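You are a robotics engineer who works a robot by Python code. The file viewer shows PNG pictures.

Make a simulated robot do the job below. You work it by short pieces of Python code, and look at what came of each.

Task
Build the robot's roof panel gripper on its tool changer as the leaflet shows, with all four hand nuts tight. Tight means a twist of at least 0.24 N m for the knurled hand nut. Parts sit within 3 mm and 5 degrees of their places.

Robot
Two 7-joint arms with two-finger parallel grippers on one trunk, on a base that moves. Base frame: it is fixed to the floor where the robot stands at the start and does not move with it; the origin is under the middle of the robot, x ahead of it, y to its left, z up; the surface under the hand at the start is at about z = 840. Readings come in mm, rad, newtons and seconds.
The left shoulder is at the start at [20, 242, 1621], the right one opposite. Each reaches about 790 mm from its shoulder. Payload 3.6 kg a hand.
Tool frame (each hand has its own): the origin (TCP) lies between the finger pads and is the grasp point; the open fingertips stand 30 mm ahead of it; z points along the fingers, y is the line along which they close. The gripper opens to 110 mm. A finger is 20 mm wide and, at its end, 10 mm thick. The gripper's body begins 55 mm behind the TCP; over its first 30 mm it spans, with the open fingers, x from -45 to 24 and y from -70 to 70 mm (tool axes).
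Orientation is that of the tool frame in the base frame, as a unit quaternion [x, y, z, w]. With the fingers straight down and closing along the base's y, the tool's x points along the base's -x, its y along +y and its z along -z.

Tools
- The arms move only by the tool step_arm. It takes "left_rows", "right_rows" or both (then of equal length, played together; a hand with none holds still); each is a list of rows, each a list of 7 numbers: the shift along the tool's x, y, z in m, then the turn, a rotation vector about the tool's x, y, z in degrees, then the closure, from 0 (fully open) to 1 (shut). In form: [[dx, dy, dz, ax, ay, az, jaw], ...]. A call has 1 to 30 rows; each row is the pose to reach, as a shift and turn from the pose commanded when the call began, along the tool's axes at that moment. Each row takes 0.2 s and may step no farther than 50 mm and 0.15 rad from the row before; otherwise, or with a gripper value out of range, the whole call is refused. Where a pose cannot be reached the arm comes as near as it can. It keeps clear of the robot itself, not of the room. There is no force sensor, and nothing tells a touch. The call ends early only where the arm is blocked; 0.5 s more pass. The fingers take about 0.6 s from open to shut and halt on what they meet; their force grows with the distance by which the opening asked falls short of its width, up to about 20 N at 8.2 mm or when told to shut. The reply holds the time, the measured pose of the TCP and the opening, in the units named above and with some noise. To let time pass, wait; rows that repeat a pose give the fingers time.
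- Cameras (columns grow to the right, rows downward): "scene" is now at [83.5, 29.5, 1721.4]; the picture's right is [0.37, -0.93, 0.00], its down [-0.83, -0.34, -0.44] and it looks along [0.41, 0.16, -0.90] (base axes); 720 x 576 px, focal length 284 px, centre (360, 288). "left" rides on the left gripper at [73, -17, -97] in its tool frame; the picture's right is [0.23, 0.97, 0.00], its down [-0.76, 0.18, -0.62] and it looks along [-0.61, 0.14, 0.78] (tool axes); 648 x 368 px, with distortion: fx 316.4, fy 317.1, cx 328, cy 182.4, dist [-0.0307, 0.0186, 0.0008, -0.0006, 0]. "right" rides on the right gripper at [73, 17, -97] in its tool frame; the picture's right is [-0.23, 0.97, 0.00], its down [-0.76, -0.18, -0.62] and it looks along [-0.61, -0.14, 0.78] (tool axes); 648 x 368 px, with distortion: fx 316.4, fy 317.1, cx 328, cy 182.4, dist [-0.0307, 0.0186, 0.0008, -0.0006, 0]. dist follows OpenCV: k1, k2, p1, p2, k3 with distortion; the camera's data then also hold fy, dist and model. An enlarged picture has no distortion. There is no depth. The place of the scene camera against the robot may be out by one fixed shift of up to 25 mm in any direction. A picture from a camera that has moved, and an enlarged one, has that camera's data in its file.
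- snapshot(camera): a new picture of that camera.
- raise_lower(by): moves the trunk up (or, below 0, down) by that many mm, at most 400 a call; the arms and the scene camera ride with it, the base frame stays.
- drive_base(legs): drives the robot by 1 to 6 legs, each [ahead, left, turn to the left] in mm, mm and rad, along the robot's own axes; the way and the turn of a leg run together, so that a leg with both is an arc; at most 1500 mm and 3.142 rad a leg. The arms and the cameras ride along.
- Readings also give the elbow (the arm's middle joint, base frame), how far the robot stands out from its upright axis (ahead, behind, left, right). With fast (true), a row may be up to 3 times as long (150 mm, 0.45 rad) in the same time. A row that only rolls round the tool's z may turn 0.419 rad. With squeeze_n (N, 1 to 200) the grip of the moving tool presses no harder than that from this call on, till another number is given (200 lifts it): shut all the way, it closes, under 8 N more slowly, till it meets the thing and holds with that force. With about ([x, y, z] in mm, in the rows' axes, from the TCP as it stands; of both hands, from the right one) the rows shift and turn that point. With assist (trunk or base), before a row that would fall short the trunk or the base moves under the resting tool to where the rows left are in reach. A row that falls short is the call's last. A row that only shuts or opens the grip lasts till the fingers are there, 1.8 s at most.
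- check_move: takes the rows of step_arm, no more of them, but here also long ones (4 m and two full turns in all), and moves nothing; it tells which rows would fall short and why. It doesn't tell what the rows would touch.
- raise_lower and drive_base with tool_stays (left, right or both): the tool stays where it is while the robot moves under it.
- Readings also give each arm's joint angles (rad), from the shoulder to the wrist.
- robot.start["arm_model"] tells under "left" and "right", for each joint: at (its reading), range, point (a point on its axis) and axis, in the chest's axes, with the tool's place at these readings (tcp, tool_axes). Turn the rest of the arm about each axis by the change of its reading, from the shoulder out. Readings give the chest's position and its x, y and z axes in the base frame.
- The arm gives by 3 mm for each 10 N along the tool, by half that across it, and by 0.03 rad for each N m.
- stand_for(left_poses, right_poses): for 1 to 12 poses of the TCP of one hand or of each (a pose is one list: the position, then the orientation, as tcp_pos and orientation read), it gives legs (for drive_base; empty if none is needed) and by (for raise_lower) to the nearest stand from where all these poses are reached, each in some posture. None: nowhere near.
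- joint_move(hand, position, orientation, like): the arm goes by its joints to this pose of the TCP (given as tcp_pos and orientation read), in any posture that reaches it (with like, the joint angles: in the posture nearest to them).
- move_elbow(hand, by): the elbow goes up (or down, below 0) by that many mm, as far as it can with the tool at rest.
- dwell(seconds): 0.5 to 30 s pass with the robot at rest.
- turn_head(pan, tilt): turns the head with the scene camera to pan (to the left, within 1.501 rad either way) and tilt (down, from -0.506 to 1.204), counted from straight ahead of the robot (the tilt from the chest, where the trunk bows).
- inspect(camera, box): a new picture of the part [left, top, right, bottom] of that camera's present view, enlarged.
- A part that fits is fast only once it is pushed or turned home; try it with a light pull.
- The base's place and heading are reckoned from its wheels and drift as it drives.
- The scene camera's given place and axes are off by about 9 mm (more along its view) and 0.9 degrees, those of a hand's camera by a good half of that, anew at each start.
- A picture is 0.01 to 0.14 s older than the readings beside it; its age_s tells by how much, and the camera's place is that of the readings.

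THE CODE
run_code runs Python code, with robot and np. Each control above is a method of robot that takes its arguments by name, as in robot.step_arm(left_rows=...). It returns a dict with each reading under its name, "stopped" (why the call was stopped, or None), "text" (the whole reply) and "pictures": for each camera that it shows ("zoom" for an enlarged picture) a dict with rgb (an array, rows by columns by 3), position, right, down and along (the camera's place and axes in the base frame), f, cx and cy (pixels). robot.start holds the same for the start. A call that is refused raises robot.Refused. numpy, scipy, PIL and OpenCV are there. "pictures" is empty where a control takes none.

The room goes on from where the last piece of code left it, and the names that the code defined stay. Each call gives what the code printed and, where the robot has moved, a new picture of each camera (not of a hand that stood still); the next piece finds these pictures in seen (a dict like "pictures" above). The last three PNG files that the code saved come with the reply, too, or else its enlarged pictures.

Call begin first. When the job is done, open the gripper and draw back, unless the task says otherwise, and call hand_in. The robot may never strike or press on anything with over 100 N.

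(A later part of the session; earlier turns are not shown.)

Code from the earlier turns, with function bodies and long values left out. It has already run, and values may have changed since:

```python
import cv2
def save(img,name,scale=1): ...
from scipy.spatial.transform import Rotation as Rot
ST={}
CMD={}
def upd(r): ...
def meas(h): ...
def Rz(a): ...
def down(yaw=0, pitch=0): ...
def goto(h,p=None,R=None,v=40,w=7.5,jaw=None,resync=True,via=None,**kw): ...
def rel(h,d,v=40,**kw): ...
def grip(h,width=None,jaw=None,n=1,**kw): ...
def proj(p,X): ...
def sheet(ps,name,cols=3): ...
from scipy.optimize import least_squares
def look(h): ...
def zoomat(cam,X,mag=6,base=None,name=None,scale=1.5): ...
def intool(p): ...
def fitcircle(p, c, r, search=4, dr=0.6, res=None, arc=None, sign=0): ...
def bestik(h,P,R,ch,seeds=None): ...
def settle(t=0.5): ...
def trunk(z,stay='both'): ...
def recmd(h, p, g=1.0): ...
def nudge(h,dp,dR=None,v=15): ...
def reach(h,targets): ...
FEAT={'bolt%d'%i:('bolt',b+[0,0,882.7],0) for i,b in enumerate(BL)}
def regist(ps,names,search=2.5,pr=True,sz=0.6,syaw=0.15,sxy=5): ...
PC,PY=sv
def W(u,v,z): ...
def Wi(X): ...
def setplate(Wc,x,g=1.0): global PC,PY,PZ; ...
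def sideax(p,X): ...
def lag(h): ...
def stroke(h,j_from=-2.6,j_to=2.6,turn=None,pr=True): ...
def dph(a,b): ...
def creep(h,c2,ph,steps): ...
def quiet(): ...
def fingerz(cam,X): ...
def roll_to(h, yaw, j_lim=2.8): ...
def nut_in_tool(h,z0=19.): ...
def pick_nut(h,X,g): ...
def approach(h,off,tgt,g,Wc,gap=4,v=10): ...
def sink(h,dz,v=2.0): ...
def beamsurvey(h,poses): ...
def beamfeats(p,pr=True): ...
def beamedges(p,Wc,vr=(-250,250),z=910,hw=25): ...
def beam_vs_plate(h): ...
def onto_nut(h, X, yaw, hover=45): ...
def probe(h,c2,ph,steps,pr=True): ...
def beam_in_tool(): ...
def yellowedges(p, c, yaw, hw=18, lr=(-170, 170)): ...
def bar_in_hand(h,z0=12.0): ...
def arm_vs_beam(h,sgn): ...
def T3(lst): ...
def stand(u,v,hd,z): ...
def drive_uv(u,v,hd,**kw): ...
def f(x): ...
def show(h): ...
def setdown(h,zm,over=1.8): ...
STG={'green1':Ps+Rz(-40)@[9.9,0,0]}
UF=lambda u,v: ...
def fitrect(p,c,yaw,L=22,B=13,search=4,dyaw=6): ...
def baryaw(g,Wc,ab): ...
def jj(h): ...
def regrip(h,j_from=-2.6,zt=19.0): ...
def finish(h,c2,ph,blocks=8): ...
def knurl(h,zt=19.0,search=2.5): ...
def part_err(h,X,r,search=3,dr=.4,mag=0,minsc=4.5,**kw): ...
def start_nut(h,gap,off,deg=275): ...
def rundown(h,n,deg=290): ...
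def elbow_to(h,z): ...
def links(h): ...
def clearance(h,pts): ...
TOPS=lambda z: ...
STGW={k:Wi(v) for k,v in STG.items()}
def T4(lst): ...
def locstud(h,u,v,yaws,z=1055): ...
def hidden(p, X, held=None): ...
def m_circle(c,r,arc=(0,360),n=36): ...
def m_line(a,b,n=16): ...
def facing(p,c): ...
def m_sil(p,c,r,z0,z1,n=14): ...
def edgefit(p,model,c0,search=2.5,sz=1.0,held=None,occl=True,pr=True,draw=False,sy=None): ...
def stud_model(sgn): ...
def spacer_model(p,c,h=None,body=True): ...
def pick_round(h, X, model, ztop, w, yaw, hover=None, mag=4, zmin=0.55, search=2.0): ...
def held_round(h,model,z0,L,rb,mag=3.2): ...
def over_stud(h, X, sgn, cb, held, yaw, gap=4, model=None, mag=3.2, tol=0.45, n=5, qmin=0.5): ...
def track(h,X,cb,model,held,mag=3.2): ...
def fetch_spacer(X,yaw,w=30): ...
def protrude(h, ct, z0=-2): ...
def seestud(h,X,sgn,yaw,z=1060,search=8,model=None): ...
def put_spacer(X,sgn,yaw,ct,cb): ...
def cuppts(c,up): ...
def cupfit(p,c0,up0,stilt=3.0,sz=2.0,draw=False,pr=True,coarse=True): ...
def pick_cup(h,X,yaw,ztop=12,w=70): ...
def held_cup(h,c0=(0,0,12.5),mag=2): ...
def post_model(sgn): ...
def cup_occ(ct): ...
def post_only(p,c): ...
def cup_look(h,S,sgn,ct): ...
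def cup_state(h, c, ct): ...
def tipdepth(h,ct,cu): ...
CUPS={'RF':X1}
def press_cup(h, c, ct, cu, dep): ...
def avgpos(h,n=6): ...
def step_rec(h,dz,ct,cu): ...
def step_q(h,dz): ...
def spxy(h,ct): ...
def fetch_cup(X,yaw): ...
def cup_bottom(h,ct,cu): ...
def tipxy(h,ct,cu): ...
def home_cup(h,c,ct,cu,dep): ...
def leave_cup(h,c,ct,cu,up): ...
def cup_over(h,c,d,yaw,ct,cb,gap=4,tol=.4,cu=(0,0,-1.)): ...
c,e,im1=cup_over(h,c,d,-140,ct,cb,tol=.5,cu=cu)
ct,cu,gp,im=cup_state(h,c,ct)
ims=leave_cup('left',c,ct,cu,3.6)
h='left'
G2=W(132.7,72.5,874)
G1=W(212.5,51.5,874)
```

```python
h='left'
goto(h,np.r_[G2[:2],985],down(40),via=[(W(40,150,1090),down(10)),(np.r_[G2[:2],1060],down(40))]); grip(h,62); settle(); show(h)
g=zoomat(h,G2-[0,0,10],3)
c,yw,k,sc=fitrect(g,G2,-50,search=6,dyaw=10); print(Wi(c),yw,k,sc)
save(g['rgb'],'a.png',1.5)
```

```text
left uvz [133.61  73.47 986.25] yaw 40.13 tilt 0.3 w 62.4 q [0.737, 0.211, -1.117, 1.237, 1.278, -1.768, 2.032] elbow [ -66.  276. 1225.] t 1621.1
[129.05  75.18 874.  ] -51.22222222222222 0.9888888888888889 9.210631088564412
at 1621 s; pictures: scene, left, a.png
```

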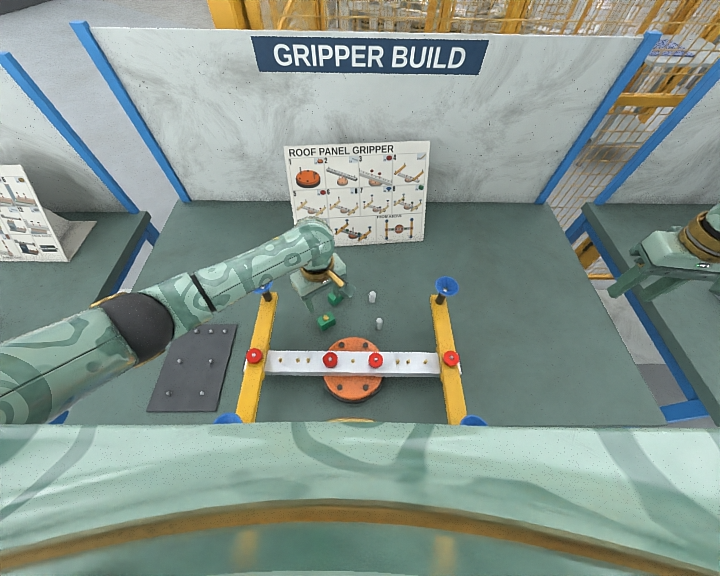

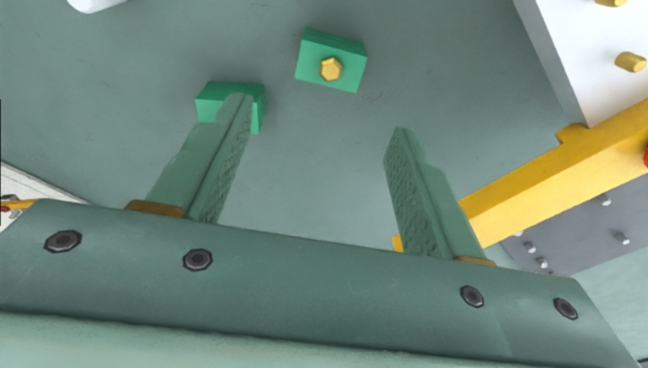

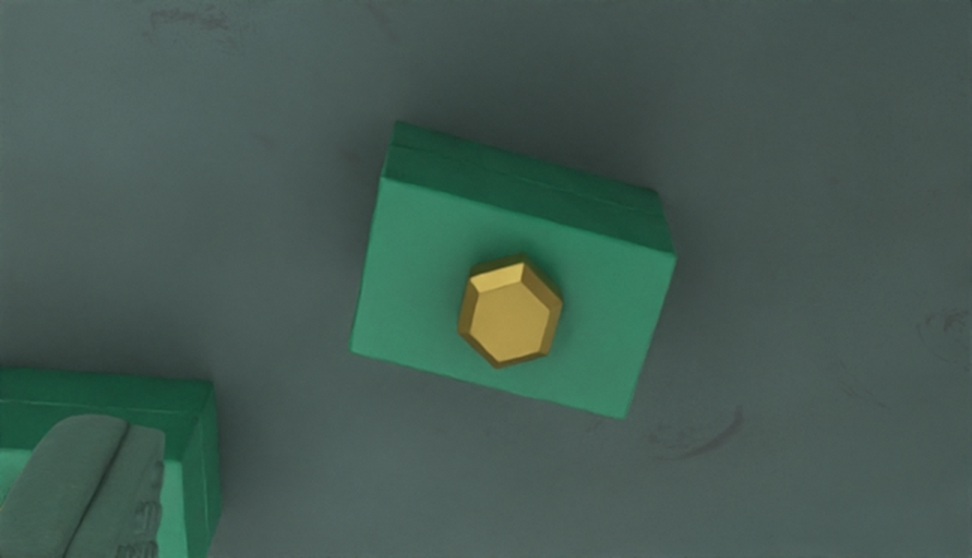

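```python
def posefit(p,model,c0,R0_,search=2.0,sz=1.5,srot=(3,3,5),held=None,occl=True,draw=False,pr=True,sxy=1e3):
    # model(o) gives points and tangents in the part's frame; o is the camera in that frame
    c=np.array(c0,float); R=np.array(R0_,float); im=cv2.GaussianBlur(p['rgb'].astype(np.float32),(0,0),1.0); H_,W_=im.shape[:2]
    for it,sr in enumerate([search,search*.5,.5,.35]):
        parts=model(R.T@(p['position']-c)); L=np.vstack([a for a,b in parts]); T=np.vstack([b for a,b in parts])@R.T; X=c+L@R.T
        uv=proj(p,X); ok=(uv[:,0]>4)&(uv[:,0]<W_-4)&(uv[:,1]>4)&(uv[:,1]<H_-4)
        if occl: ok&=~hidden(p,X,held)
        L,T,X,uv=L[ok],T[ok],X[ok],uv[ok]
        t=proj(p,X+T*.1)-uv; t/=np.linalg.norm(t,axis=1)[:,None]; nrm=np.c_[-t[:,1],t[:,0]]; sc=p['f']/np.linalg.norm(X-p['position'],axis=1)
        k=np.linspace(-sr,sr,41); S=uv[:,None,:]+nrm[:,None,:]*(k[None,:,None]*sc[:,None,None])-.5
        f=lambda d:cv2.remap(im,(S[...,0]+d*nrm[:,None,0]).astype(np.float32),(S[...,1]+d*nrm[:,None,1]).astype(np.float32),cv2.INTER_LINEAR,borderMode=cv2.BORDER_REPLICATE)
        G=np.linalg.norm(f(.7)-f(-.7),axis=2); j=G.argmax(1); good=(G.max(1)>2.5)&(j>0)&(j<40); off=k[j]*sc
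        def res(x):
            Rn=R@Rot.from_rotvec(x[3:]).as_matrix(); Xn=c+x[:3]+L@Rn.T
            return np.r_[(np.sum((proj(p,Xn)-uv)*nrm,1)-off)[good]/sc[good]/.06,(c+x[:3]-c0)/[sxy,sxy,sz],np.degrees(Rot.from_matrix(np.array(R0_).T@Rn).as_rotvec())/srot]
        s=least_squares(res,np.zeros(6),loss='cauchy',f_scale=8 if it==0 else 3 if it==1 else 1.5,x_scale=[1,1,1,.03,.03,.03]); c=c+s.x[:3]; R=R@Rot.from_rotvec(s.x[3:]).as_matrix()
    r=np.abs(s.fun[:-6])*.06; q=(r<.15).sum()/max(1,len(L))
    if pr: print('posefit',c,'axis yaw %.2f'%np.degrees(np.arctan2(R[1,0],R[0,0])),'lean',np.degrees(R[:2,2]),'q %.2f n %d med %.3f'%(q,len(L),np.median(r)))
    out=None
    if draw:
        out=p['rgb'].copy()
        for (u,v),g_ in zip(proj(p,c+L@R.T),good): cv2.circle(out,(int(16*(u-.5)),int(16*(v-.5))),18,(255,0,255) if g_ else (0,255,255),-1,cv2.LINE_AA,4)
    return c,R,q,out
BL,BB,BH=22,13,34
def block_model(o,ends=True):
    A=lambda *a:np.array(a,float); s=np.sign(o[1]); P=[]
    P+=[m_line(A(-BL+2,s*BB,0),A(BL-2,s*BB,0),24),m_line(A(-BL+2,s*BB,-BH),A(BL-2,s*BB,-BH),24),m_line(A(-BL+2,-s*BB,0),A(-11,-s*BB,0),8),m_line(A(11,-s*BB,0),A(BL-2,-s*BB,0),8)]
    if ends:
        for e in(1,-1): P+=[m_line(A(e*BL,-BB+1.5,0),A(e*BL,BB-1.5,0),14),m_line(A(e*BL,s*BB,-2),A(e*BL,s*BB,-BH+2),14)]
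    return P
def pick_block(h,X,byaw,yaw,ztop=6,w=62):
    g=zoomat(h,X-[0,0,10],3); X,byaw,k,sc=fitrect(g,X,byaw,search=6,dyaw=10); assert sc>6
    X,Rb,q_,_=posefit(g,block_model,X,Rz(byaw),1.2,sz=.6,srot=(.3,.3,3)); assert q_>.5
    byaw=np.degrees(np.arctan2(Rb[1,0],Rb[0,0])); yaw=yaw+((byaw+90-yaw+90)%180-90); print('yaw',yaw)
    recmd(h,g,.8); grip(h,w); goto(h,[X[0],X[1],X[2]+42],down(yaw),resync=False,v=18); settle()
    for i in range(3):
        g=zoomat(h,X-[0,0,12],2.6); X,Rb,q_,im=posefit(g,block_model,X,Rz(byaw),2,sz=.8,srot=(.3,.3,3),draw=True); assert q_>.5
        e=X-g['T'][0]; Rt=g['T'][1].T@Rb; print('in tool',g['T'][1].T@e,'yaw',np.degrees(np.arctan2(Rt[1,0],Rt[0,0])))
        if np.linalg.norm(e[:2])<.9: break
        nudge(h,np.r_[e[:2]*.7,0]); settle()
    nudge(h,np.r_[e[:2]*.4,0]); rel(h,[0,0,e[2]+ztop],v=7); settle()
    g=zoomat(h,X-[0,0,12],2.2); X,Rb,q_,im2=posefit(g,block_model,X,Rz(byaw),2,sz=.8,srot=(.3,.3,3),draw=True); Tp,TR=g['T']; print('in tool',TR.T@(X-Tp))
    return TR.T@(X-Tp),TR.T@Rb,[im,im2]
bt,Rt,ims=pick_block('left',c,yw,40); show('left'); sheet(ims,'a.png',2)
```

```text
posefit [493.65 303.25 871.7 ] axis yaw -51.22 lean [-0.04  0.36] q 0.83 n 120 med 0.065
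yaw 38.77781625765415
posefit [493.52 302.85 872.14] axis yaw -51.16 lean [ 0.33 -0.36] q 0.84 n 120 med 0.053
in tool [ 1.61 -0.1  42.14] yaw -89.73448975210341
posefit [493.13 302.7  871.59] axis yaw -51.24 lean [ 0.19 -0.27] q 0.86 n 120 med 0.050
in tool [ 1.14 -0.24 41.06] yaw -89.71186812511678
posefit [493.56 303.44 872.82] axis yaw -51.13 lean [ 0.33 -0.36] q 0.84 n 120 med 0.042
in tool [ 0.38 -0.34 40.85] yaw -89.79762491365153
posefit [492.95 302.6  872.33] axis yaw -51.11 lean [ 0.02 -0.39] q 0.92 n 120 med 0.051
in tool [-0.21  0.51  6.58]
left uvz [129.12  74.96 879.05] yaw 39.01 tilt 0.1 w 62.4 q [0.698, 0.017, -1.152, 0.693, 1.077, -1.316, 1.649] elbow [ -76.  216. 1217.] t 1628.2
at 1628 s; pictures: scene, left, a.png
```

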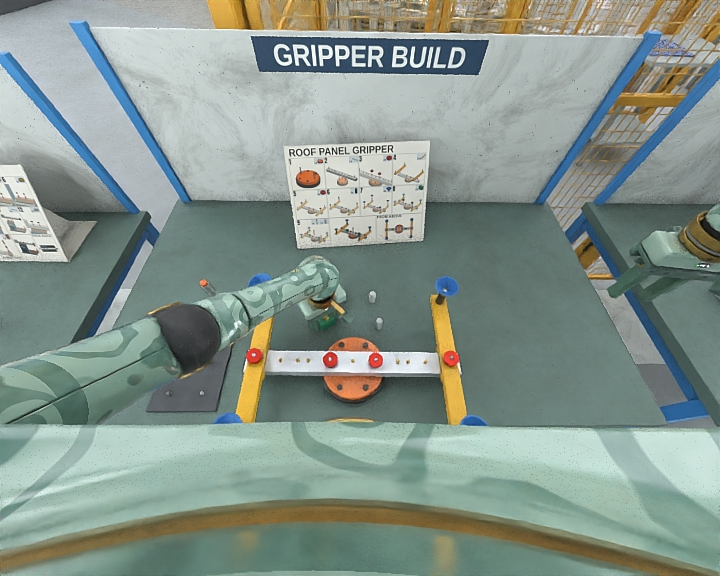

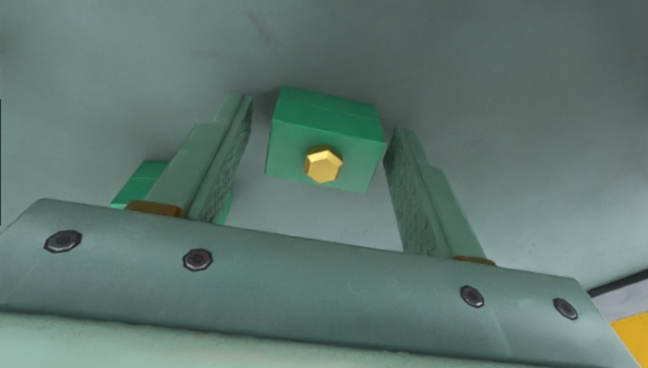

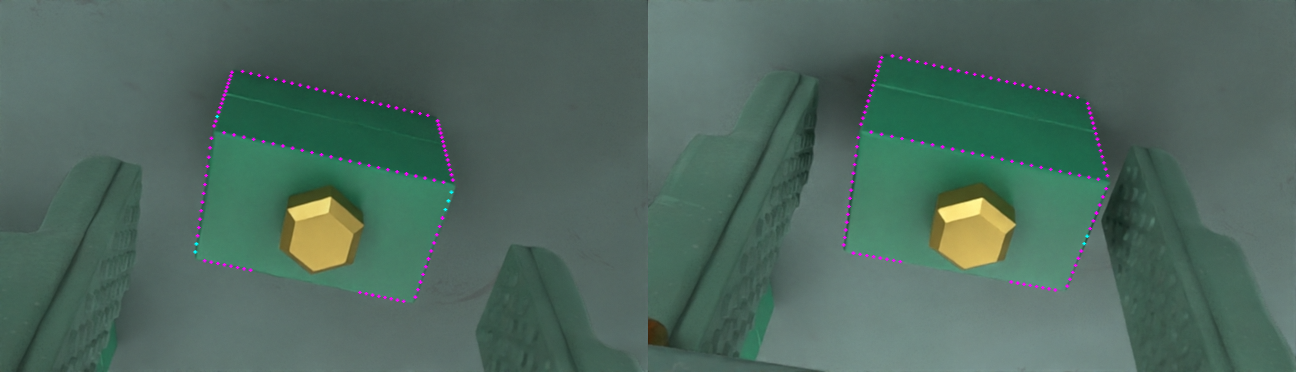

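```python
BL,BB=21.75,12.8
def held_block(h,bt,Rt,sz=.4):
    g=zoomat(h,meas(h)[0]+meas(h)[1]@[0,0,bt[2]+12],2.2); t=intool(g)
    bt,Rt,q_,im=posefit(t,block_model,bt,Rt,1.5,sz=sz,srot=(3,3,3),draw=True,occl=False); assert q_>.45
    print('   bottom',bt-Rt[:,2]*BH,'w',ST[h+'_gripper_width'])
    return bt,Rt,im
h='left'
grip(h,jaw=1.0); settle(); z0=avgpos(h)[2]; print(z0)
bt,Rt,im0=held_block(h,np.array([0.5,0,z0-874]),Rt,sz=3)
rel(h,[0,0,15],v=4); rel(h,[0,0,40],v=12); settle()
bt,Rt,im1=held_block(h,bt,Rt,sz=3)
sheet([im0,im1],'a.png',2)
```

```text
878.8024474004624
posefit [ 0.84 -0.06  4.62] axis yaw -89.78 lean [0.57 0.03] q 0.77 n 120 med 0.043
   bottom [ 0.5  -0.08 38.62] w 43.3
posefit [ 0.94 -0.08  4.53] axis yaw -89.62 lean [0.81 0.05] q 0.89 n 120 med 0.033
   bottom [ 0.46 -0.11 38.53] w 43.3
at 1633 s; pictures: scene, left, a.png
```

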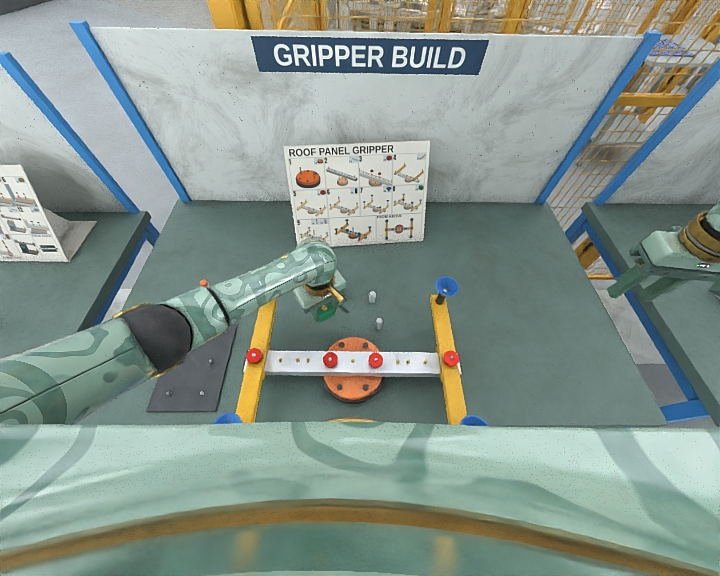

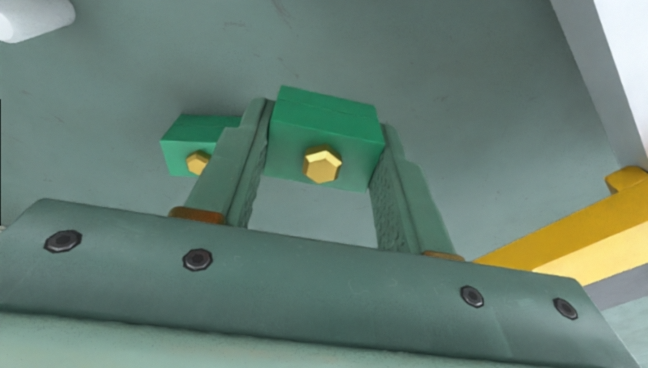

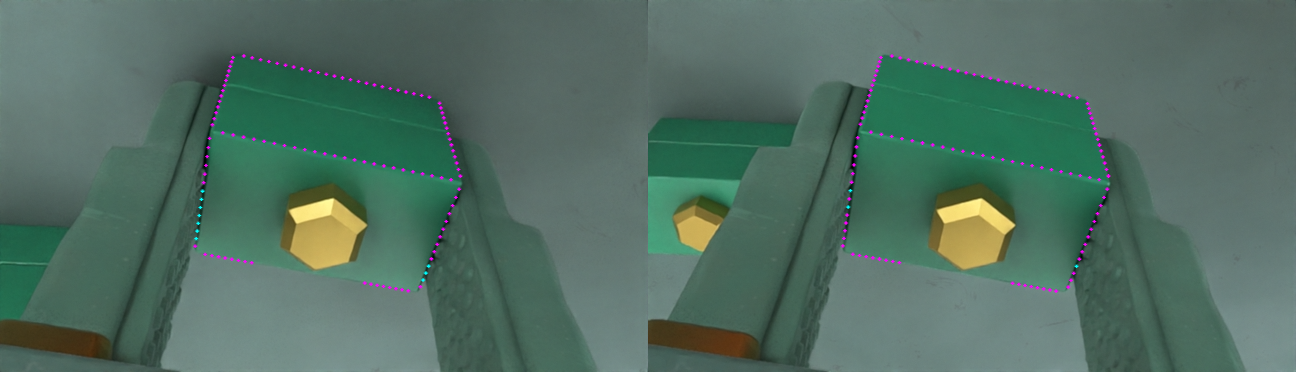

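```python
def beam_model(vs,nuts=()):
    # peg tips and roots, and the beam's long edges, in the plate frame
    def model(o):
        P=[]
        for v in vs:
            c=np.array([-.3,v,922.]); a=np.degrees(np.arctan2(o[1]-v,o[0]))
            P+=[m_circle(c,2.8,n=20),m_circle(c-[0,0,12],4,(a-70,a+70),12)]
        for nm in nuts: P+=[m_circle(FEAT[nm][1],2.9,n=20)]
        return P
    return model
h='left'
off=bt-Rt[:,2]*BH
goto(h,W(0,116,1005),down(PY),resync=False,via=[(np.r_[CMD[h][0][:2],1020],None)],v=30); settle(); show(h)
g=look(h); Wc,x=regist(g,['p0','p104','p128','p168','eL','studL'],search=3,sz=.5,syaw=.3)
z=zoomat(h,W(0,116,922),2); save(z['rgb'],'a.png',1.5)
```

```text
left uvz [   1.59  114.99 1006.05] yaw 5.16 tilt 0.0 w 43.3 q [0.559, 0.534, -1.211, 1.88, 1.316, -1.925, 1.799] elbow [-127.  375. 1215.] t 1635.9
regist [-0.72 -1.24  0.26 -0.18] {'p0': 0.06, 'p104': 0.4, 'p128': 0.25, 'p168': 0.38, 'eL': 0.2, 'studL': 0.33}
at 1636 s; pictures: scene, left, a.png
```

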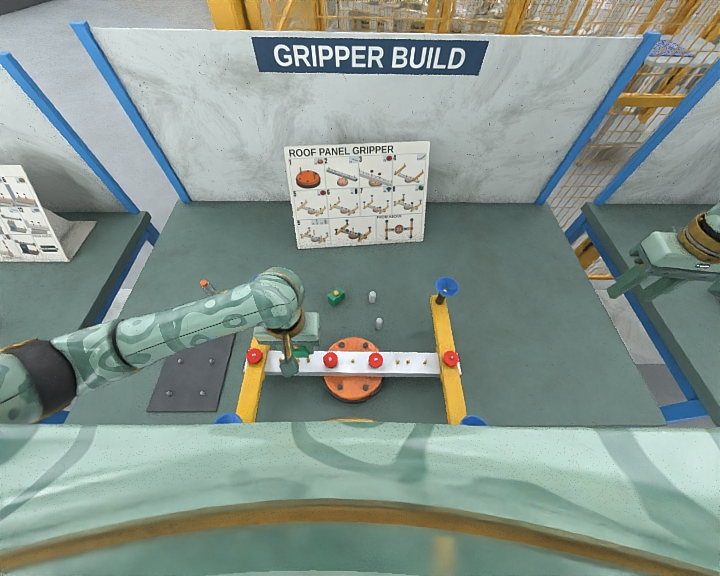

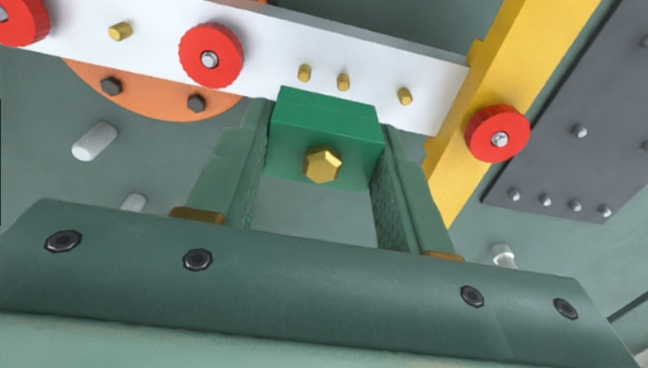

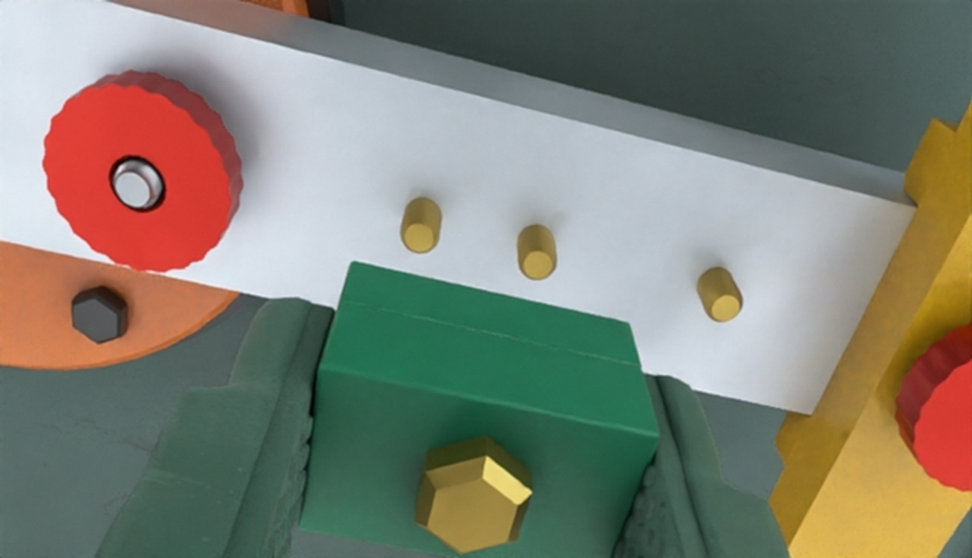

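```python
def beam_model(v0,pegs,nuts=(),edge=(-60,60)):
    O=np.array([-.3,v0,922.])
    def model(o):
        o=o+O; P=[]
        for v in pegs:
            c=np.array([-.3,v,922.]); a=np.degrees(np.arctan2(o[1]-v,o[0]+.3)); D=np.hypot(o[1]-v,o[0]+.3); b=np.degrees(np.arccos(4/D))
            P+=[m_circle(c-O,2.8,n=20),m_circle(c-O-[0,0,12],4,(a-70,a+70),12)]+[m_line(c-O+Rz(a+s*b)@[4,0,0]-[0,0,11],c-O+Rz(a+s*b)@[4,0,0]-[0,0,4],6) for s in(1,-1)]
        for nm in nuts: P+=[m_circle(FEAT[nm][1]-O,2.9,n=20)]
        s=np.sign(o[0]); P+=[m_line(np.array([s*24.8-.3,v0+edge[0],910.])-O,np.array([s*24.8-.3,v0+edge[1],910.])-O,24)]
        return P
    return model
def blk_occ(bt): return [(bt[0],bt[1]+y,15.5,bt[2],bt[2]+BH) for y in(-13,0,13)]
def seat_fit(h,X,model,held,mag=2,sz=.7,search=2,aim=None):
    g=zoomat(h,X if aim is None else aim,mag); X,Rb,q_,im=posefit(g,model,X,Rz(PY),search,sz=sz,srot=(.15,.15,.6),held=held,draw=True); assert q_>.45,'poor fit'
    return X,Rb,g,im
def line_up(h,X,model,held,off,ax=None,gap=4,tol=.45,mag=2):
    # off: the held part's bottom centre in the tool frame; ax: its long axis there (goes along the beam)
    X,Rb,g,im=seat_fit(h,X,model,held,mag,sz=1); Tp,TR=g['T']; rv=np.cross(TR[:,2],[0,0,-1.])*.7
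    def yerr():
        a=TR@ax; return (np.degrees(np.arctan2(Rb[1,1],Rb[0,1])-np.arctan2(a[1],a[0]))+90)%180-90
    if ax is not None: rv=rv+[0,0,np.radians(yerr())*.8]
    dR=Rot.from_rotvec(rv).as_matrix(); e=X-(Tp+dR@TR@off)
    nudge(h,np.r_[e[:2]*.8,0],dR); rel(h,[0,0,e[2]+gap],v=8); settle()
    for i in range(5):
        X,Rb,g,im=seat_fit(h,X,model,held,mag); Tp,TR=g['T']; e=X-(Tp+TR@off); print('  err',e,'tilt',np.degrees(TR[:2,2]),'yaw err %.2f'%(yerr() if ax is not None else 0))
        if np.linalg.norm(e[:2])<tol or i==4: break
        nudge(h,np.r_[e[:2]*.6,0]); settle()
    return X,e,im
h='left'
mdl=beam_model(116,[104,128,168],['studL'],(-45,65))
X,e,im=line_up(h,Wc(-.3,116,922),mdl,blk_occ(bt),off,Rt[:,0]); show(h); save(im,'a.png',1.5)
```

```text
posefit [359.84 330.84 922.53] axis yaw 4.71 lean [-0.37 -0.06] q 0.71 n 171 med 0.087
posefit [360.92 330.56 922.11] axis yaw 4.90 lean [-0.73 -0.44] q 0.85 n 88 med 0.061
  err [ 0.05 -0.59 -4.24] tilt [-0.03  0.02] yaw err 0.11
posefit [360.89 330.64 922.23] axis yaw 4.74 lean [-0.55 -0.2 ] q 0.81 n 88 med 0.068
  err [-0.28 -0.41 -3.61] tilt [-0.02  0.01] yaw err -0.06
posefit [360.91 330.6  922.24] axis yaw 4.73 lean [-0.47 -0.18] q 0.86 n 88 med 0.051
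  err [-0.26 -0.46 -3.6 ] tilt [-0.02  0.02] yaw err -0.07
posefit [359.66 331.77 922.46] axis yaw 4.92 lean [-0.05 -0.74] q 0.84 n 88 med 0.065
  err [ 0.36 -0.3  -3.71] tilt [0.01 0.03] yaw err 0.17
posefit [359.59 331.79 922.68] axis yaw 4.87 lean [-0.44 -0.62] q 0.88 n 88 med 0.064
  err [ 0.18 -0.18 -3.6 ] tilt [0.01 0.03] yaw err 0.13
left uvz [ -0.64 115.89 964.95] yaw 5.16 tilt 0.0 w 43.3 q [0.506, 0.503, -1.225, 1.761, 1.189, -1.785, 1.686] elbow [-138.  369. 1204.] t 1642.0
at 1642 s; pictures: scene, left, a.png
```

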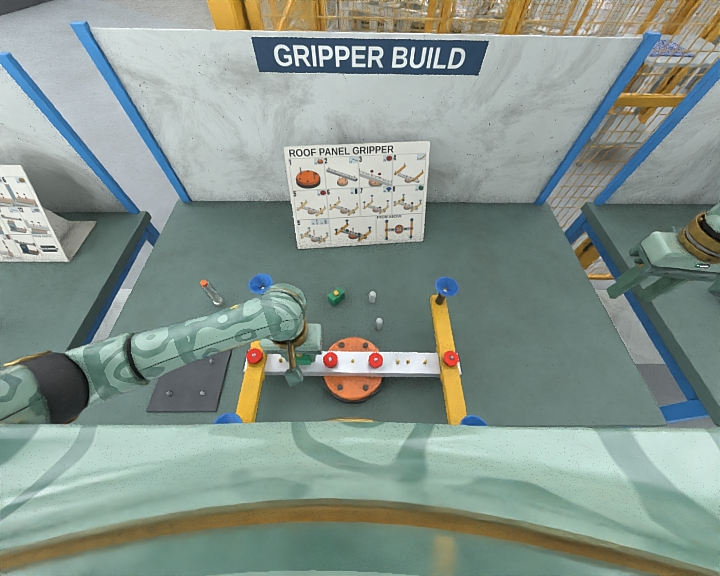

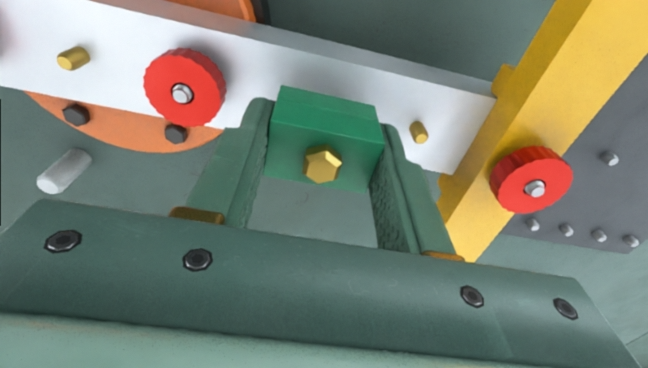

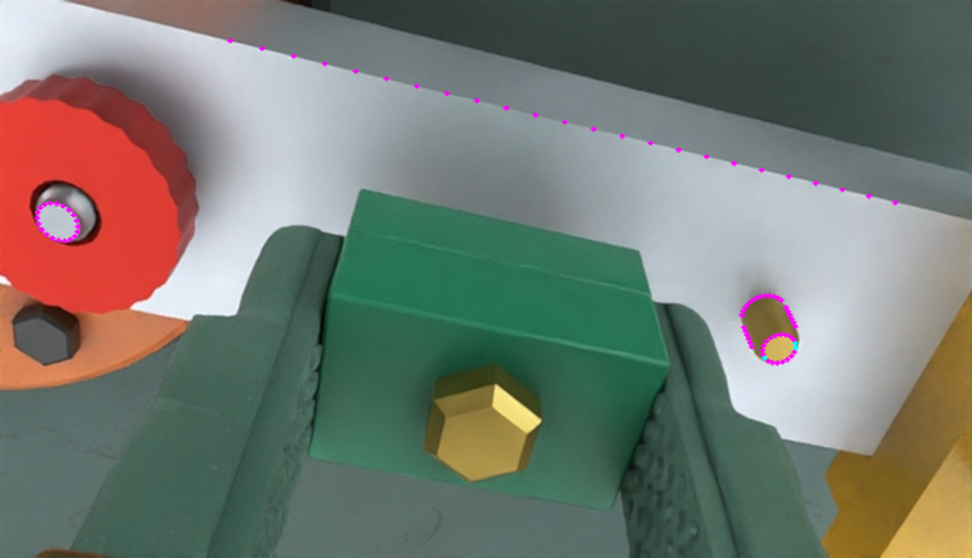

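```python
def blk_state(h,X,mdl,bt,Rt):
    X,Rb,g,im=seat_fit(h,X,mdl,blk_occ(bt),2,sz=1.5); t=intool(g); Tp,TR=g['T']
    bt,Rt,q_,im=posefit(t,block_model,bt,Rt,1.2,sz=3,srot=(3,3,3),draw=True,occl=False,pr=False)
    b=bt-Rt[:,2]*BH; r=Rz(-PY)@(Tp+TR@b-X)+[0,0,12]; a=Rb.T@TR@Rt[:,0]
    print('   in hand',bt,'lean',np.degrees(Rt[:2,2]),'| over seat',r,'yaw %.2f'%(np.degrees(np.arctan2(a[1],a[0]))%180-90),'q %.2f'%q_)
    return bt,Rt,r,im
h='left'
sink(h,3.6+6,1.5); bt,Rt,r,im0=blk_state(h,X,mdl,bt,Rt)
assert r[2]<8
sink(h,r[2]-1,1.2); bt,Rt,r,im1=blk_state(h,X,mdl,bt,Rt)
sheet([im0,im1],'a.png',2)
```

```text
asked 9.6 got 10.0 cmd-meas [-2.96  0.45 -0.64]
posefit [361.22 331.09 922.24] axis yaw 4.93 lean [ 0.01 -0.57] q 0.92 n 77 med 0.054
   in hand [-0.08 -0.16  5.48] lean [-0.65  0.13] | over seat [ 0.01 -0.34  5.44] yaw -0.14 q 0.85
asked 4.4 got 5.8 cmd-meas [-1.36  0.65  0.72]
posefit [361.04 330.8  921.92] axis yaw 4.92 lean [-0.26 -0.53] q 0.88 n 69 med 0.044
   in hand [ 0.03 -0.14  5.29] lean [-0.8   0.06] | over seat [-0.17 -0.35  0.82] yaw -0.19 q 0.77
at 1646 s; pictures: scene, left, a.png
```

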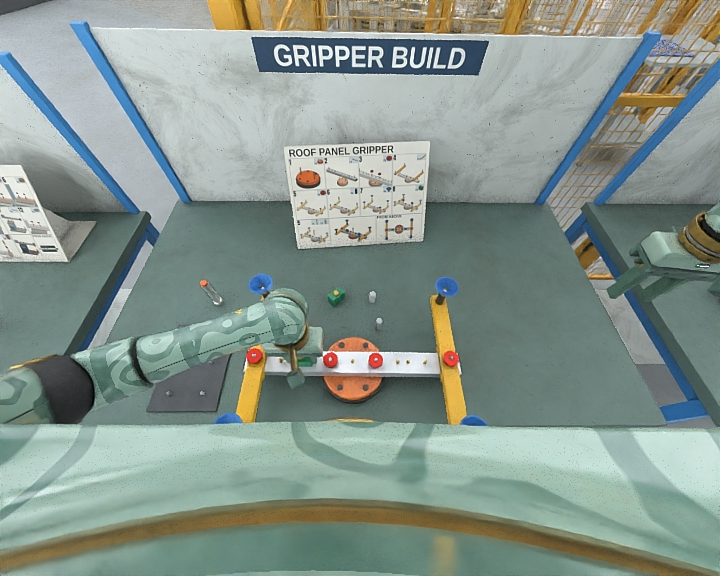

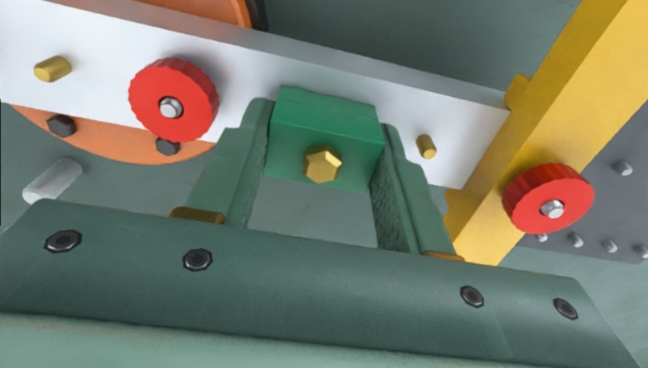

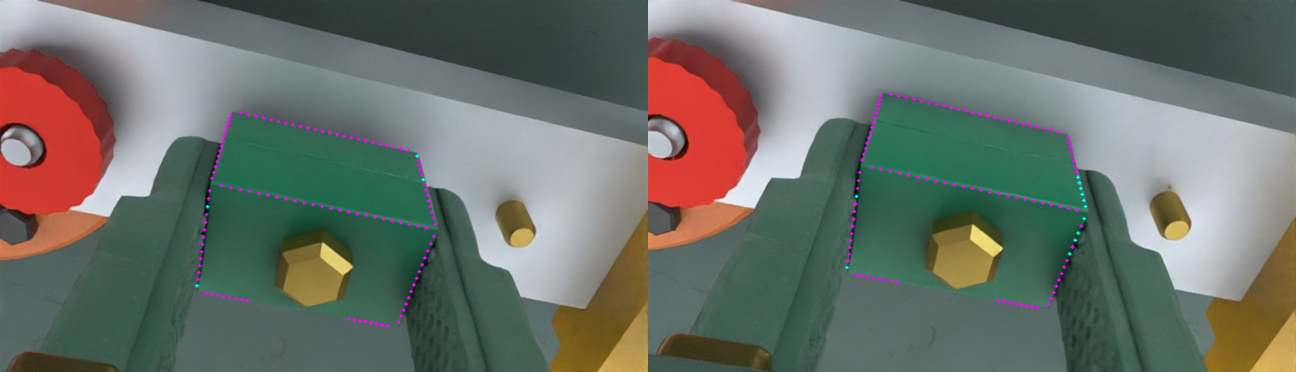

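```python
class Watch:
    # apparent place, in the tool frame, of a round mark near the held part
    def __init__(s,h,X,r): 
        s.h=h; s.r=r; Tp,TR=look(h)['T']; s.x=TR.T@(X-Tp); s.first=True; s.x0=None; s()
    def __call__(s):
        g=zoomat(s.h,meas(s.h)[0]+meas(s.h)[1]@s.x,6); t=intool(g); c,r,sc=fitcircle(t,s.x,s.r,2.5,0); s.x=c
        if s.x0 is None: s.x0=c.copy()
        print('      mark moved',(c-s.x0)[:2],'sc %.1f'%sc); return (c-s.x0)[:2]
h='left'
w_=Watch(h,X+Rz(PY)@[0,52,0],2.8)
for dz in (.01,1.5,1.5,1.5,-3,-1.5,-1,-1): step_q(h,dz); w_()
quiet()
```

```text
mark moved [0. 0.] sc 12.9
cmd z 949.9 meas [361.36 330.61 950.03] cmd-meas [-1.82  0.34 -0.12]
      mark moved [0.01 0.01] sc 12.8
cmd z 948.4 meas [361.25 331.15 949.28] cmd-meas [-1.71 -0.2  -0.87]
      mark moved [-0.17  0.18] sc 12.9
cmd z 946.9 meas [361.25 331.18 949.28] cmd-meas [-1.72 -0.23 -2.37]
      mark moved [-0.15  0.19] sc 13.2
cmd z 945.4 meas [361.26 331.15 949.29] cmd-meas [-1.72 -0.2  -3.87]
      mark moved [-0.08  0.19] sc 13.1
cmd z 948.4 meas [361.25 331.15 949.29] cmd-meas [-1.72 -0.2  -0.87]
      mark moved [-0.08  0.19] sc 12.6
cmd z 949.9 meas [361.25 331.15 949.29] cmd-meas [-1.72 -0.2   0.63]
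      mark moved [-0.08  0.19] sc 12.8
cmd z 950.9 meas [361.26 331.14 949.29] cmd-meas [-1.72 -0.2   1.63]
      mark moved [-0.08  0.19] sc 13.0
cmd z 951.9 meas [361.26 331.15 949.31] cmd-meas [-1.73 -0.2   2.61]
      mark moved [-0.11  0.19] sc 13.4
at 1655 s; pictures: scene, a.png
```

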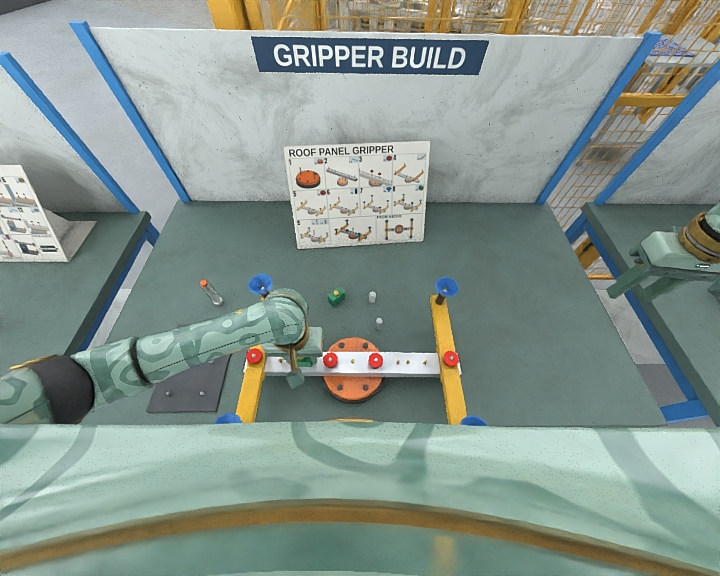

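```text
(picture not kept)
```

```python
h='left'
rel(h,[0,0,-2.4],v=1); w_(); grip(h,55); settle(); bt2,Rt2,r,im=blk_state(h,X,mdl,bt,Rt)
rel(h,[0,0,30],v=8); rel(h,[0,0,60],v=20); goto(h,W(10,130,1110),down(0),resync=False)
save(im,'a.png')
for hd in (-15,-20,-25,-30):
    ch=stand(-308,0,hd,1450)
    print(hd,[ (round(bestik('left',P,R,ch)[0],1),np.round(bestik('left',P,R,ch)[1][3],2)) for P,R in ((W(212,51,878),down(50)),(W(0,-116,948),down(PY)),(W(211,-56,886),down(-20)),(W(120,-75,886),down(-20)),(W(0,168,960),down(PY)),(W(0,168,1040),down(PY)),(W(0,-168,960),down(PY)),(W(0,0,1000),down(PY)),(W(190,392,920),down(PY)))])
```

```text
mark moved [-0.11  0.21] sc 12.7
posefit [360.88 331.07 922.13] axis yaw 4.87 lean [-1.32 -0.13] q 0.87 n 54 med 0.050
   in hand [0.43 0.43 4.61] lean [-0.4  -0.08] | over seat [-0.05 -0.14  0.74] yaw -0.02 q 0.77
-15 [(np.float64(0.0), np.float64(0.56)), (np.float64(0.0), np.float64(1.35)), (np.float64(28.7), np.float64(0.47)), (np.float64(0.0), np.float64(0.75)), (np.float64(0.0), np.float64(2.02)), (np.float64(0.0), np.float64(2.27)), (np.float64(0.0), np.float64(1.15)), (np.float64(0.0), np.float64(1.88)), (np.float64(0.0), np.float64(1.04))]
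-20 [(np.float64(0.0), np.float64(0.79)), (np.float64(0.0), np.float64(1.43)), (np.float64(10.8), np.float64(0.33)), (np.float64(0.0), np.float64(0.92)), (np.float64(0.0), np.float64(2.07)), (np.float64(0.0), np.float64(2.32)), (np.float64(0.0), np.float64(1.25)), (np.float64(0.0), np.float64(1.95)), (np.float64(0.0), np.float64(1.12))]
-25 [(np.float64(0.0), np.float64(0.94)), (np.float64(0.0), np.float64(1.51)), (np.float64(0.0), np.float64(0.55)), (np.float64(0.0), np.float64(1.05)), (np.float64(0.0), np.float64(2.11)), (np.float64(0.0), np.float64(2.37)), (np.float64(0.0), np.float64(1.34)), (np.float64(0.0), np.float64(2.01)), (np.float64(0.0), np.float64(1.18))]
-30 [(np.float64(0.0), np.float64(1.07)), (np.float64(0.0), np.float64(1.59)), (np.float64(0.0), np.float64(0.78)), (np.float64(0.0), np.float64(1.16)), (np.float64(0.0), np.float64(2.15)), (np.float64(0.0), np.float64(2.41)), (np.float64(0.0), np.float64(1.43)), (np.float64(0.0), np.float64(2.07)), (np.float64(0.0), np.float64(1.23))]
at 1661 s; pictures: scene, left, a.png
```

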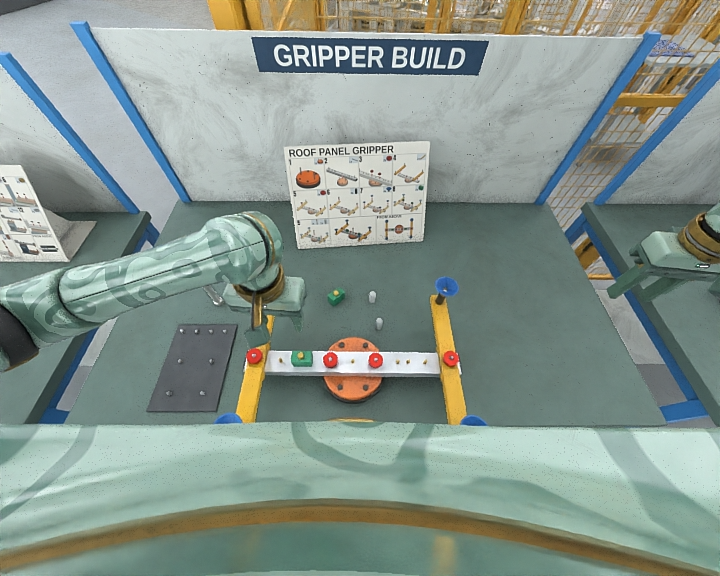

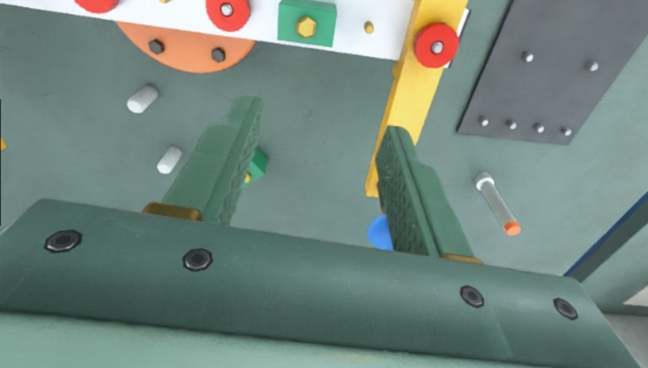

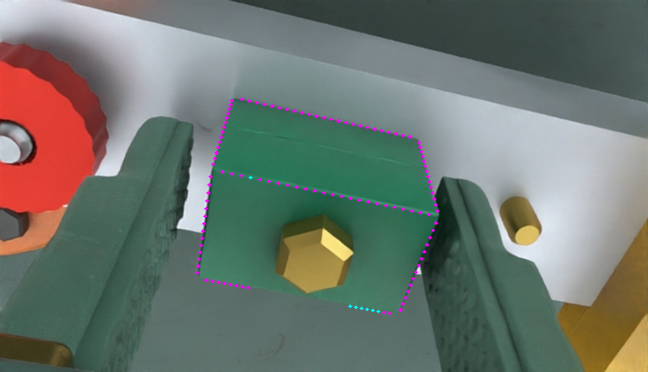

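```python
trunk(1470,stay=None); show('left'); show('right')
drive_uv(-309,-3,-33); show('left'); show('right')
upd(robot.turn_head(pan=0.5,tilt=1.0))
h='left'
goto(h,W(0,-100,1090),down(PY)); settle(); show(h)
g=look(h); Wc,x=regist(g,['p0','p-104','p-128','p-168','eR','studR'],search=7,sz=.3,syaw=1); setplate(Wc,x)
g=look(h); Wc,x=regist(g,['p0','p-104','p-128','p-168','eR','studR'],search=2,sz=.3,syaw=.5); setplate(Wc,x)
```

```text
trunk None [70.3, 187.1, 1469.5]
left uvz [  12.74  130.19 1128.05] yaw -0.11 tilt 0.4 w 54.5 q [1.138, 0.67, -1.607, 2.108, 1.667, -1.799, 1.937] elbow [ -48.  407. 1358.] t 1662.0
right uvz [  46.65 -485.62 1186.55] yaw -2.29 tilt 0.0 w 43.8 q [0.56, 1.429, -0.742, 1.808, 1.925, -1.703, 0.981] elbow [-232. -551. 1429.] t 1662.0
drive None [60.6, 189.1, -0.492] [64.9, 182.8, 1468.3]
left uvz [  27.86  -65.34 1128.75] yaw -33.24 tilt 0.5 w 54.5 q [1.138, 0.67, -1.607, 2.108, 1.667, -1.799, 1.937] elbow [ 131.  202. 1357.] t 1664.7
right uvz [-276.92 -599.08 1187.05] yaw -35.38 tilt 0.2 w 43.8 q [0.56, 1.429, -0.742, 1.808, 1.925, -1.703, 0.981] elbow [-544. -505. 1426.] t 1664.7
left uvz [   1.42 -101.9  1090.05] yaw 4.82 tilt 0.3 w 54.5 q [1.08, 0.508, -1.656, 1.972, 1.574, -1.751, 2.63] elbow [ 119.  157. 1327.] t 1668.4
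regist [ 0.64  1.58 -0.41  0.41] {'p0': 4.72, 'p-104': 0.7, 'p-128': 0.45, 'p-168': 0.15, 'eR': 0.14, 'studR': 0.22}
PC [370.96 218.11   0.  ] PY 5.35 PZ -0.36
regist [-0.08  0.35  0.62 -0.05] {'p0': 0.71, 'p-104': 0.46, 'p-128': 0.52, 'p-168': 0.19, 'eR': 0.19, 'studR': 0.31}
PC [370.98 218.47   0.  ] PY 5.30 PZ 0.26
at 1668 s; pictures: scene, right, left
```

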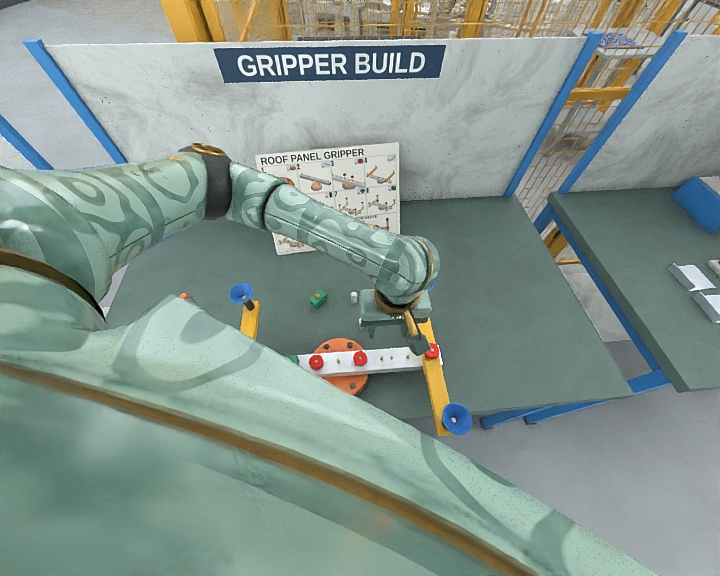

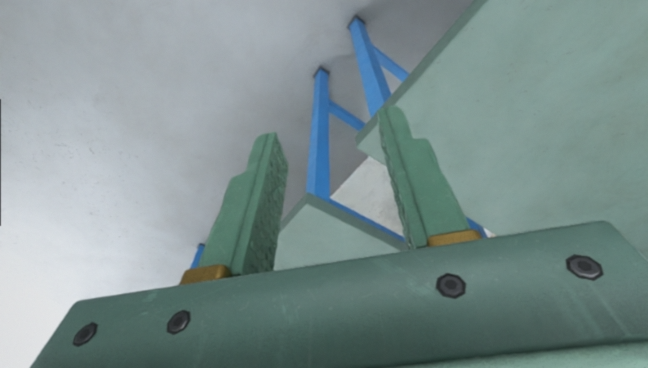

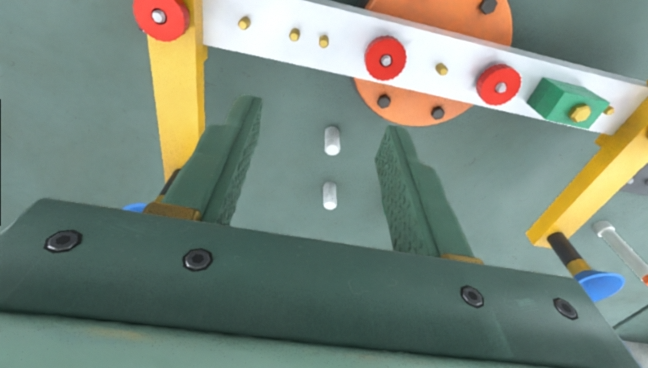

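```python
h='left'
G1=W(209.5,54,874)
t=reach(h,[(np.r_[G1[:2],1060],down(50)),(np.r_[G1[:2],876],down(50))]); print(t)
assert t.startswith('every')
goto(h,np.r_[G1[:2],985],down(50),resync=False,via=[(np.r_[G1[:2],1070],down(50))]); grip(h,62); settle(); show(h)
g=zoomat(h,G1-[0,0,10],3)
c,yw,k,sc=fitrect(g,G1,-40,search=7,dyaw=12); print(Wi(c),yw,k,sc)
save(g['rgb'],'a.png')
```

```text
every row is in reach
left uvz [210.94  53.29 984.34] yaw 50.05 tilt 0.3 w 61.7 q [0.873, 0.88, -1.496, 1.447, 1.499, -1.244, 2.367] elbow [ 107.  277. 1328.] t 1672.2
[209.06  51.23 874.  ] -40.77777777777778 0.9866666666666667 9.03773576184916
at 1672 s; pictures: scene, left, a.png
```

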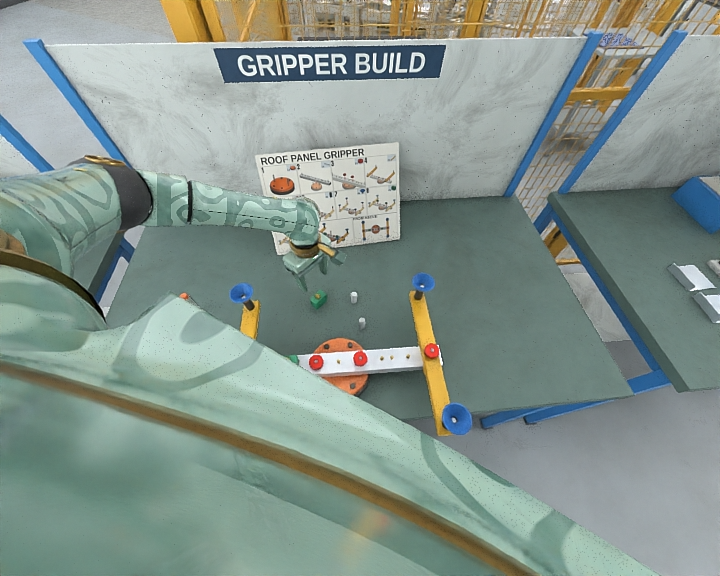

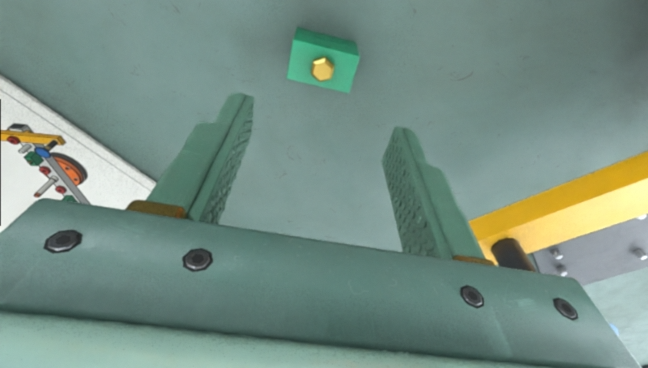

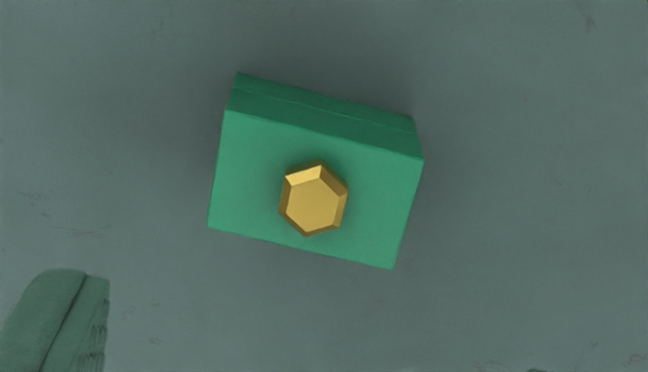

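```python
h='left'
bt,Rt,ims=pick_block(h,c,yw,50,ztop=5); show(h); assert np.linalg.norm(bt[:2])<1.5
grip(h,jaw=1.0); settle(); z0=avgpos(h)[2]; print(z0)
rel(h,[0,0,15],v=4); rel(h,[0,0,40],v=12); settle()
bt,Rt,im1=held_block(h,np.r_[bt[0],0,bt[2]],Rt,sz=2); off=bt-Rt[:,2]*BH
tg=[(np.r_[CMD[h][0][:2],1020],CMD[h][1]),(W(0,-116,1020),down(PY)),(W(0,-116,945),down(PY))]
t=reach(h,tg); print(t); assert t.startswith('every')
goto(h,W(0,-116,1005),down(PY),resync=False,via=tg[:1],v=30); settle(); show(h)
g=look(h); Wc,x=regist(g,['p-104','p-128','p-168','eR','studR'],search=3,sz=.5,syaw=.3)
mdl=beam_model(-116,[-104,-128,-168],['studR'],(-65,45))
X,e,im=line_up(h,Wc(-.3,-116,922),mdl,blk_occ(bt),off,Rt[:,0]); show(h); sheet([ims[1],im1,im],'a.png',2)
```

```text
posefit [574.32 288.65 874.8 ] axis yaw -40.87 lean [-0.25  0.12] q 0.83 n 120 med 0.054
yaw 49.13102975064305
posefit [573.91 288.45 875.53] axis yaw -40.74 lean [-0.12 -0.34] q 0.86 n 120 med 0.060
in tool [ 0.47  1.2  41.21] yaw -89.80253734906513
posefit [574.06 289.28 874.29] axis yaw -40.82 lean [-0.31 -0.42] q 0.90 n 120 med 0.048
in tool [ 0.71  0.   40.73] yaw -89.75486708609367
posefit [573.29 289.34 874.04] axis yaw -40.74 lean [-0.49 -0.48] q 0.92 n 120 med 0.052
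in tool [ 0.52 -0.15  5.56]
left uvz [208.29  51.73 879.24] yaw 49.39 tilt 0.3 w 61.7 q [0.724, 0.628, -1.471, 0.979, 1.431, -0.997, 2.087] elbow [  83.  221. 1264.] t 1677.8
879.8194678467709
posefit [ 1.   -0.12  5.61] axis yaw -89.90 lean [ 0.69 -0.2 ] q 0.88 n 120 med 0.043
   bottom [ 0.59 -0.01 39.6 ] w 43.5
every row is in reach
left uvz [   1.91 -115.03 1001.34] yaw 5.73 tilt 0.2 w 43.5 q [0.902, 0.426, -1.662, 1.71, 1.349, -1.58, 2.461] elbow [  89.  147. 1283.] t 1686.5
regist [ 0.25 -0.92 -0.66 -0.03] {'p-104': 0.09, 'p-128': 0.26, 'p-168': 0.09, 'eR': 0.13, 'studR': 0.14}
posefit [381.28 102.29 922.15] axis yaw 5.09 lean [-0.51  0.51] q 0.67 n 153 med 0.085
posefit [381.45 102.1  921.19] axis yaw 5.18 lean [0.91 0.58] q 0.77 n 88 med 0.063
  err [ 0.2   0.21 -6.95] tilt [ 0.27 -0.03] yaw err 0.12
left uvz [   0.4  -117.3   968.14] yaw 5.16 tilt 0.4 w 43.5 q [0.845, 0.389, -1.667, 1.599, 1.278, -1.497, 2.379] elbow [  75.  140. 1266.] t 1688.9
at 1689 s; pictures: scene, left, a.png
```

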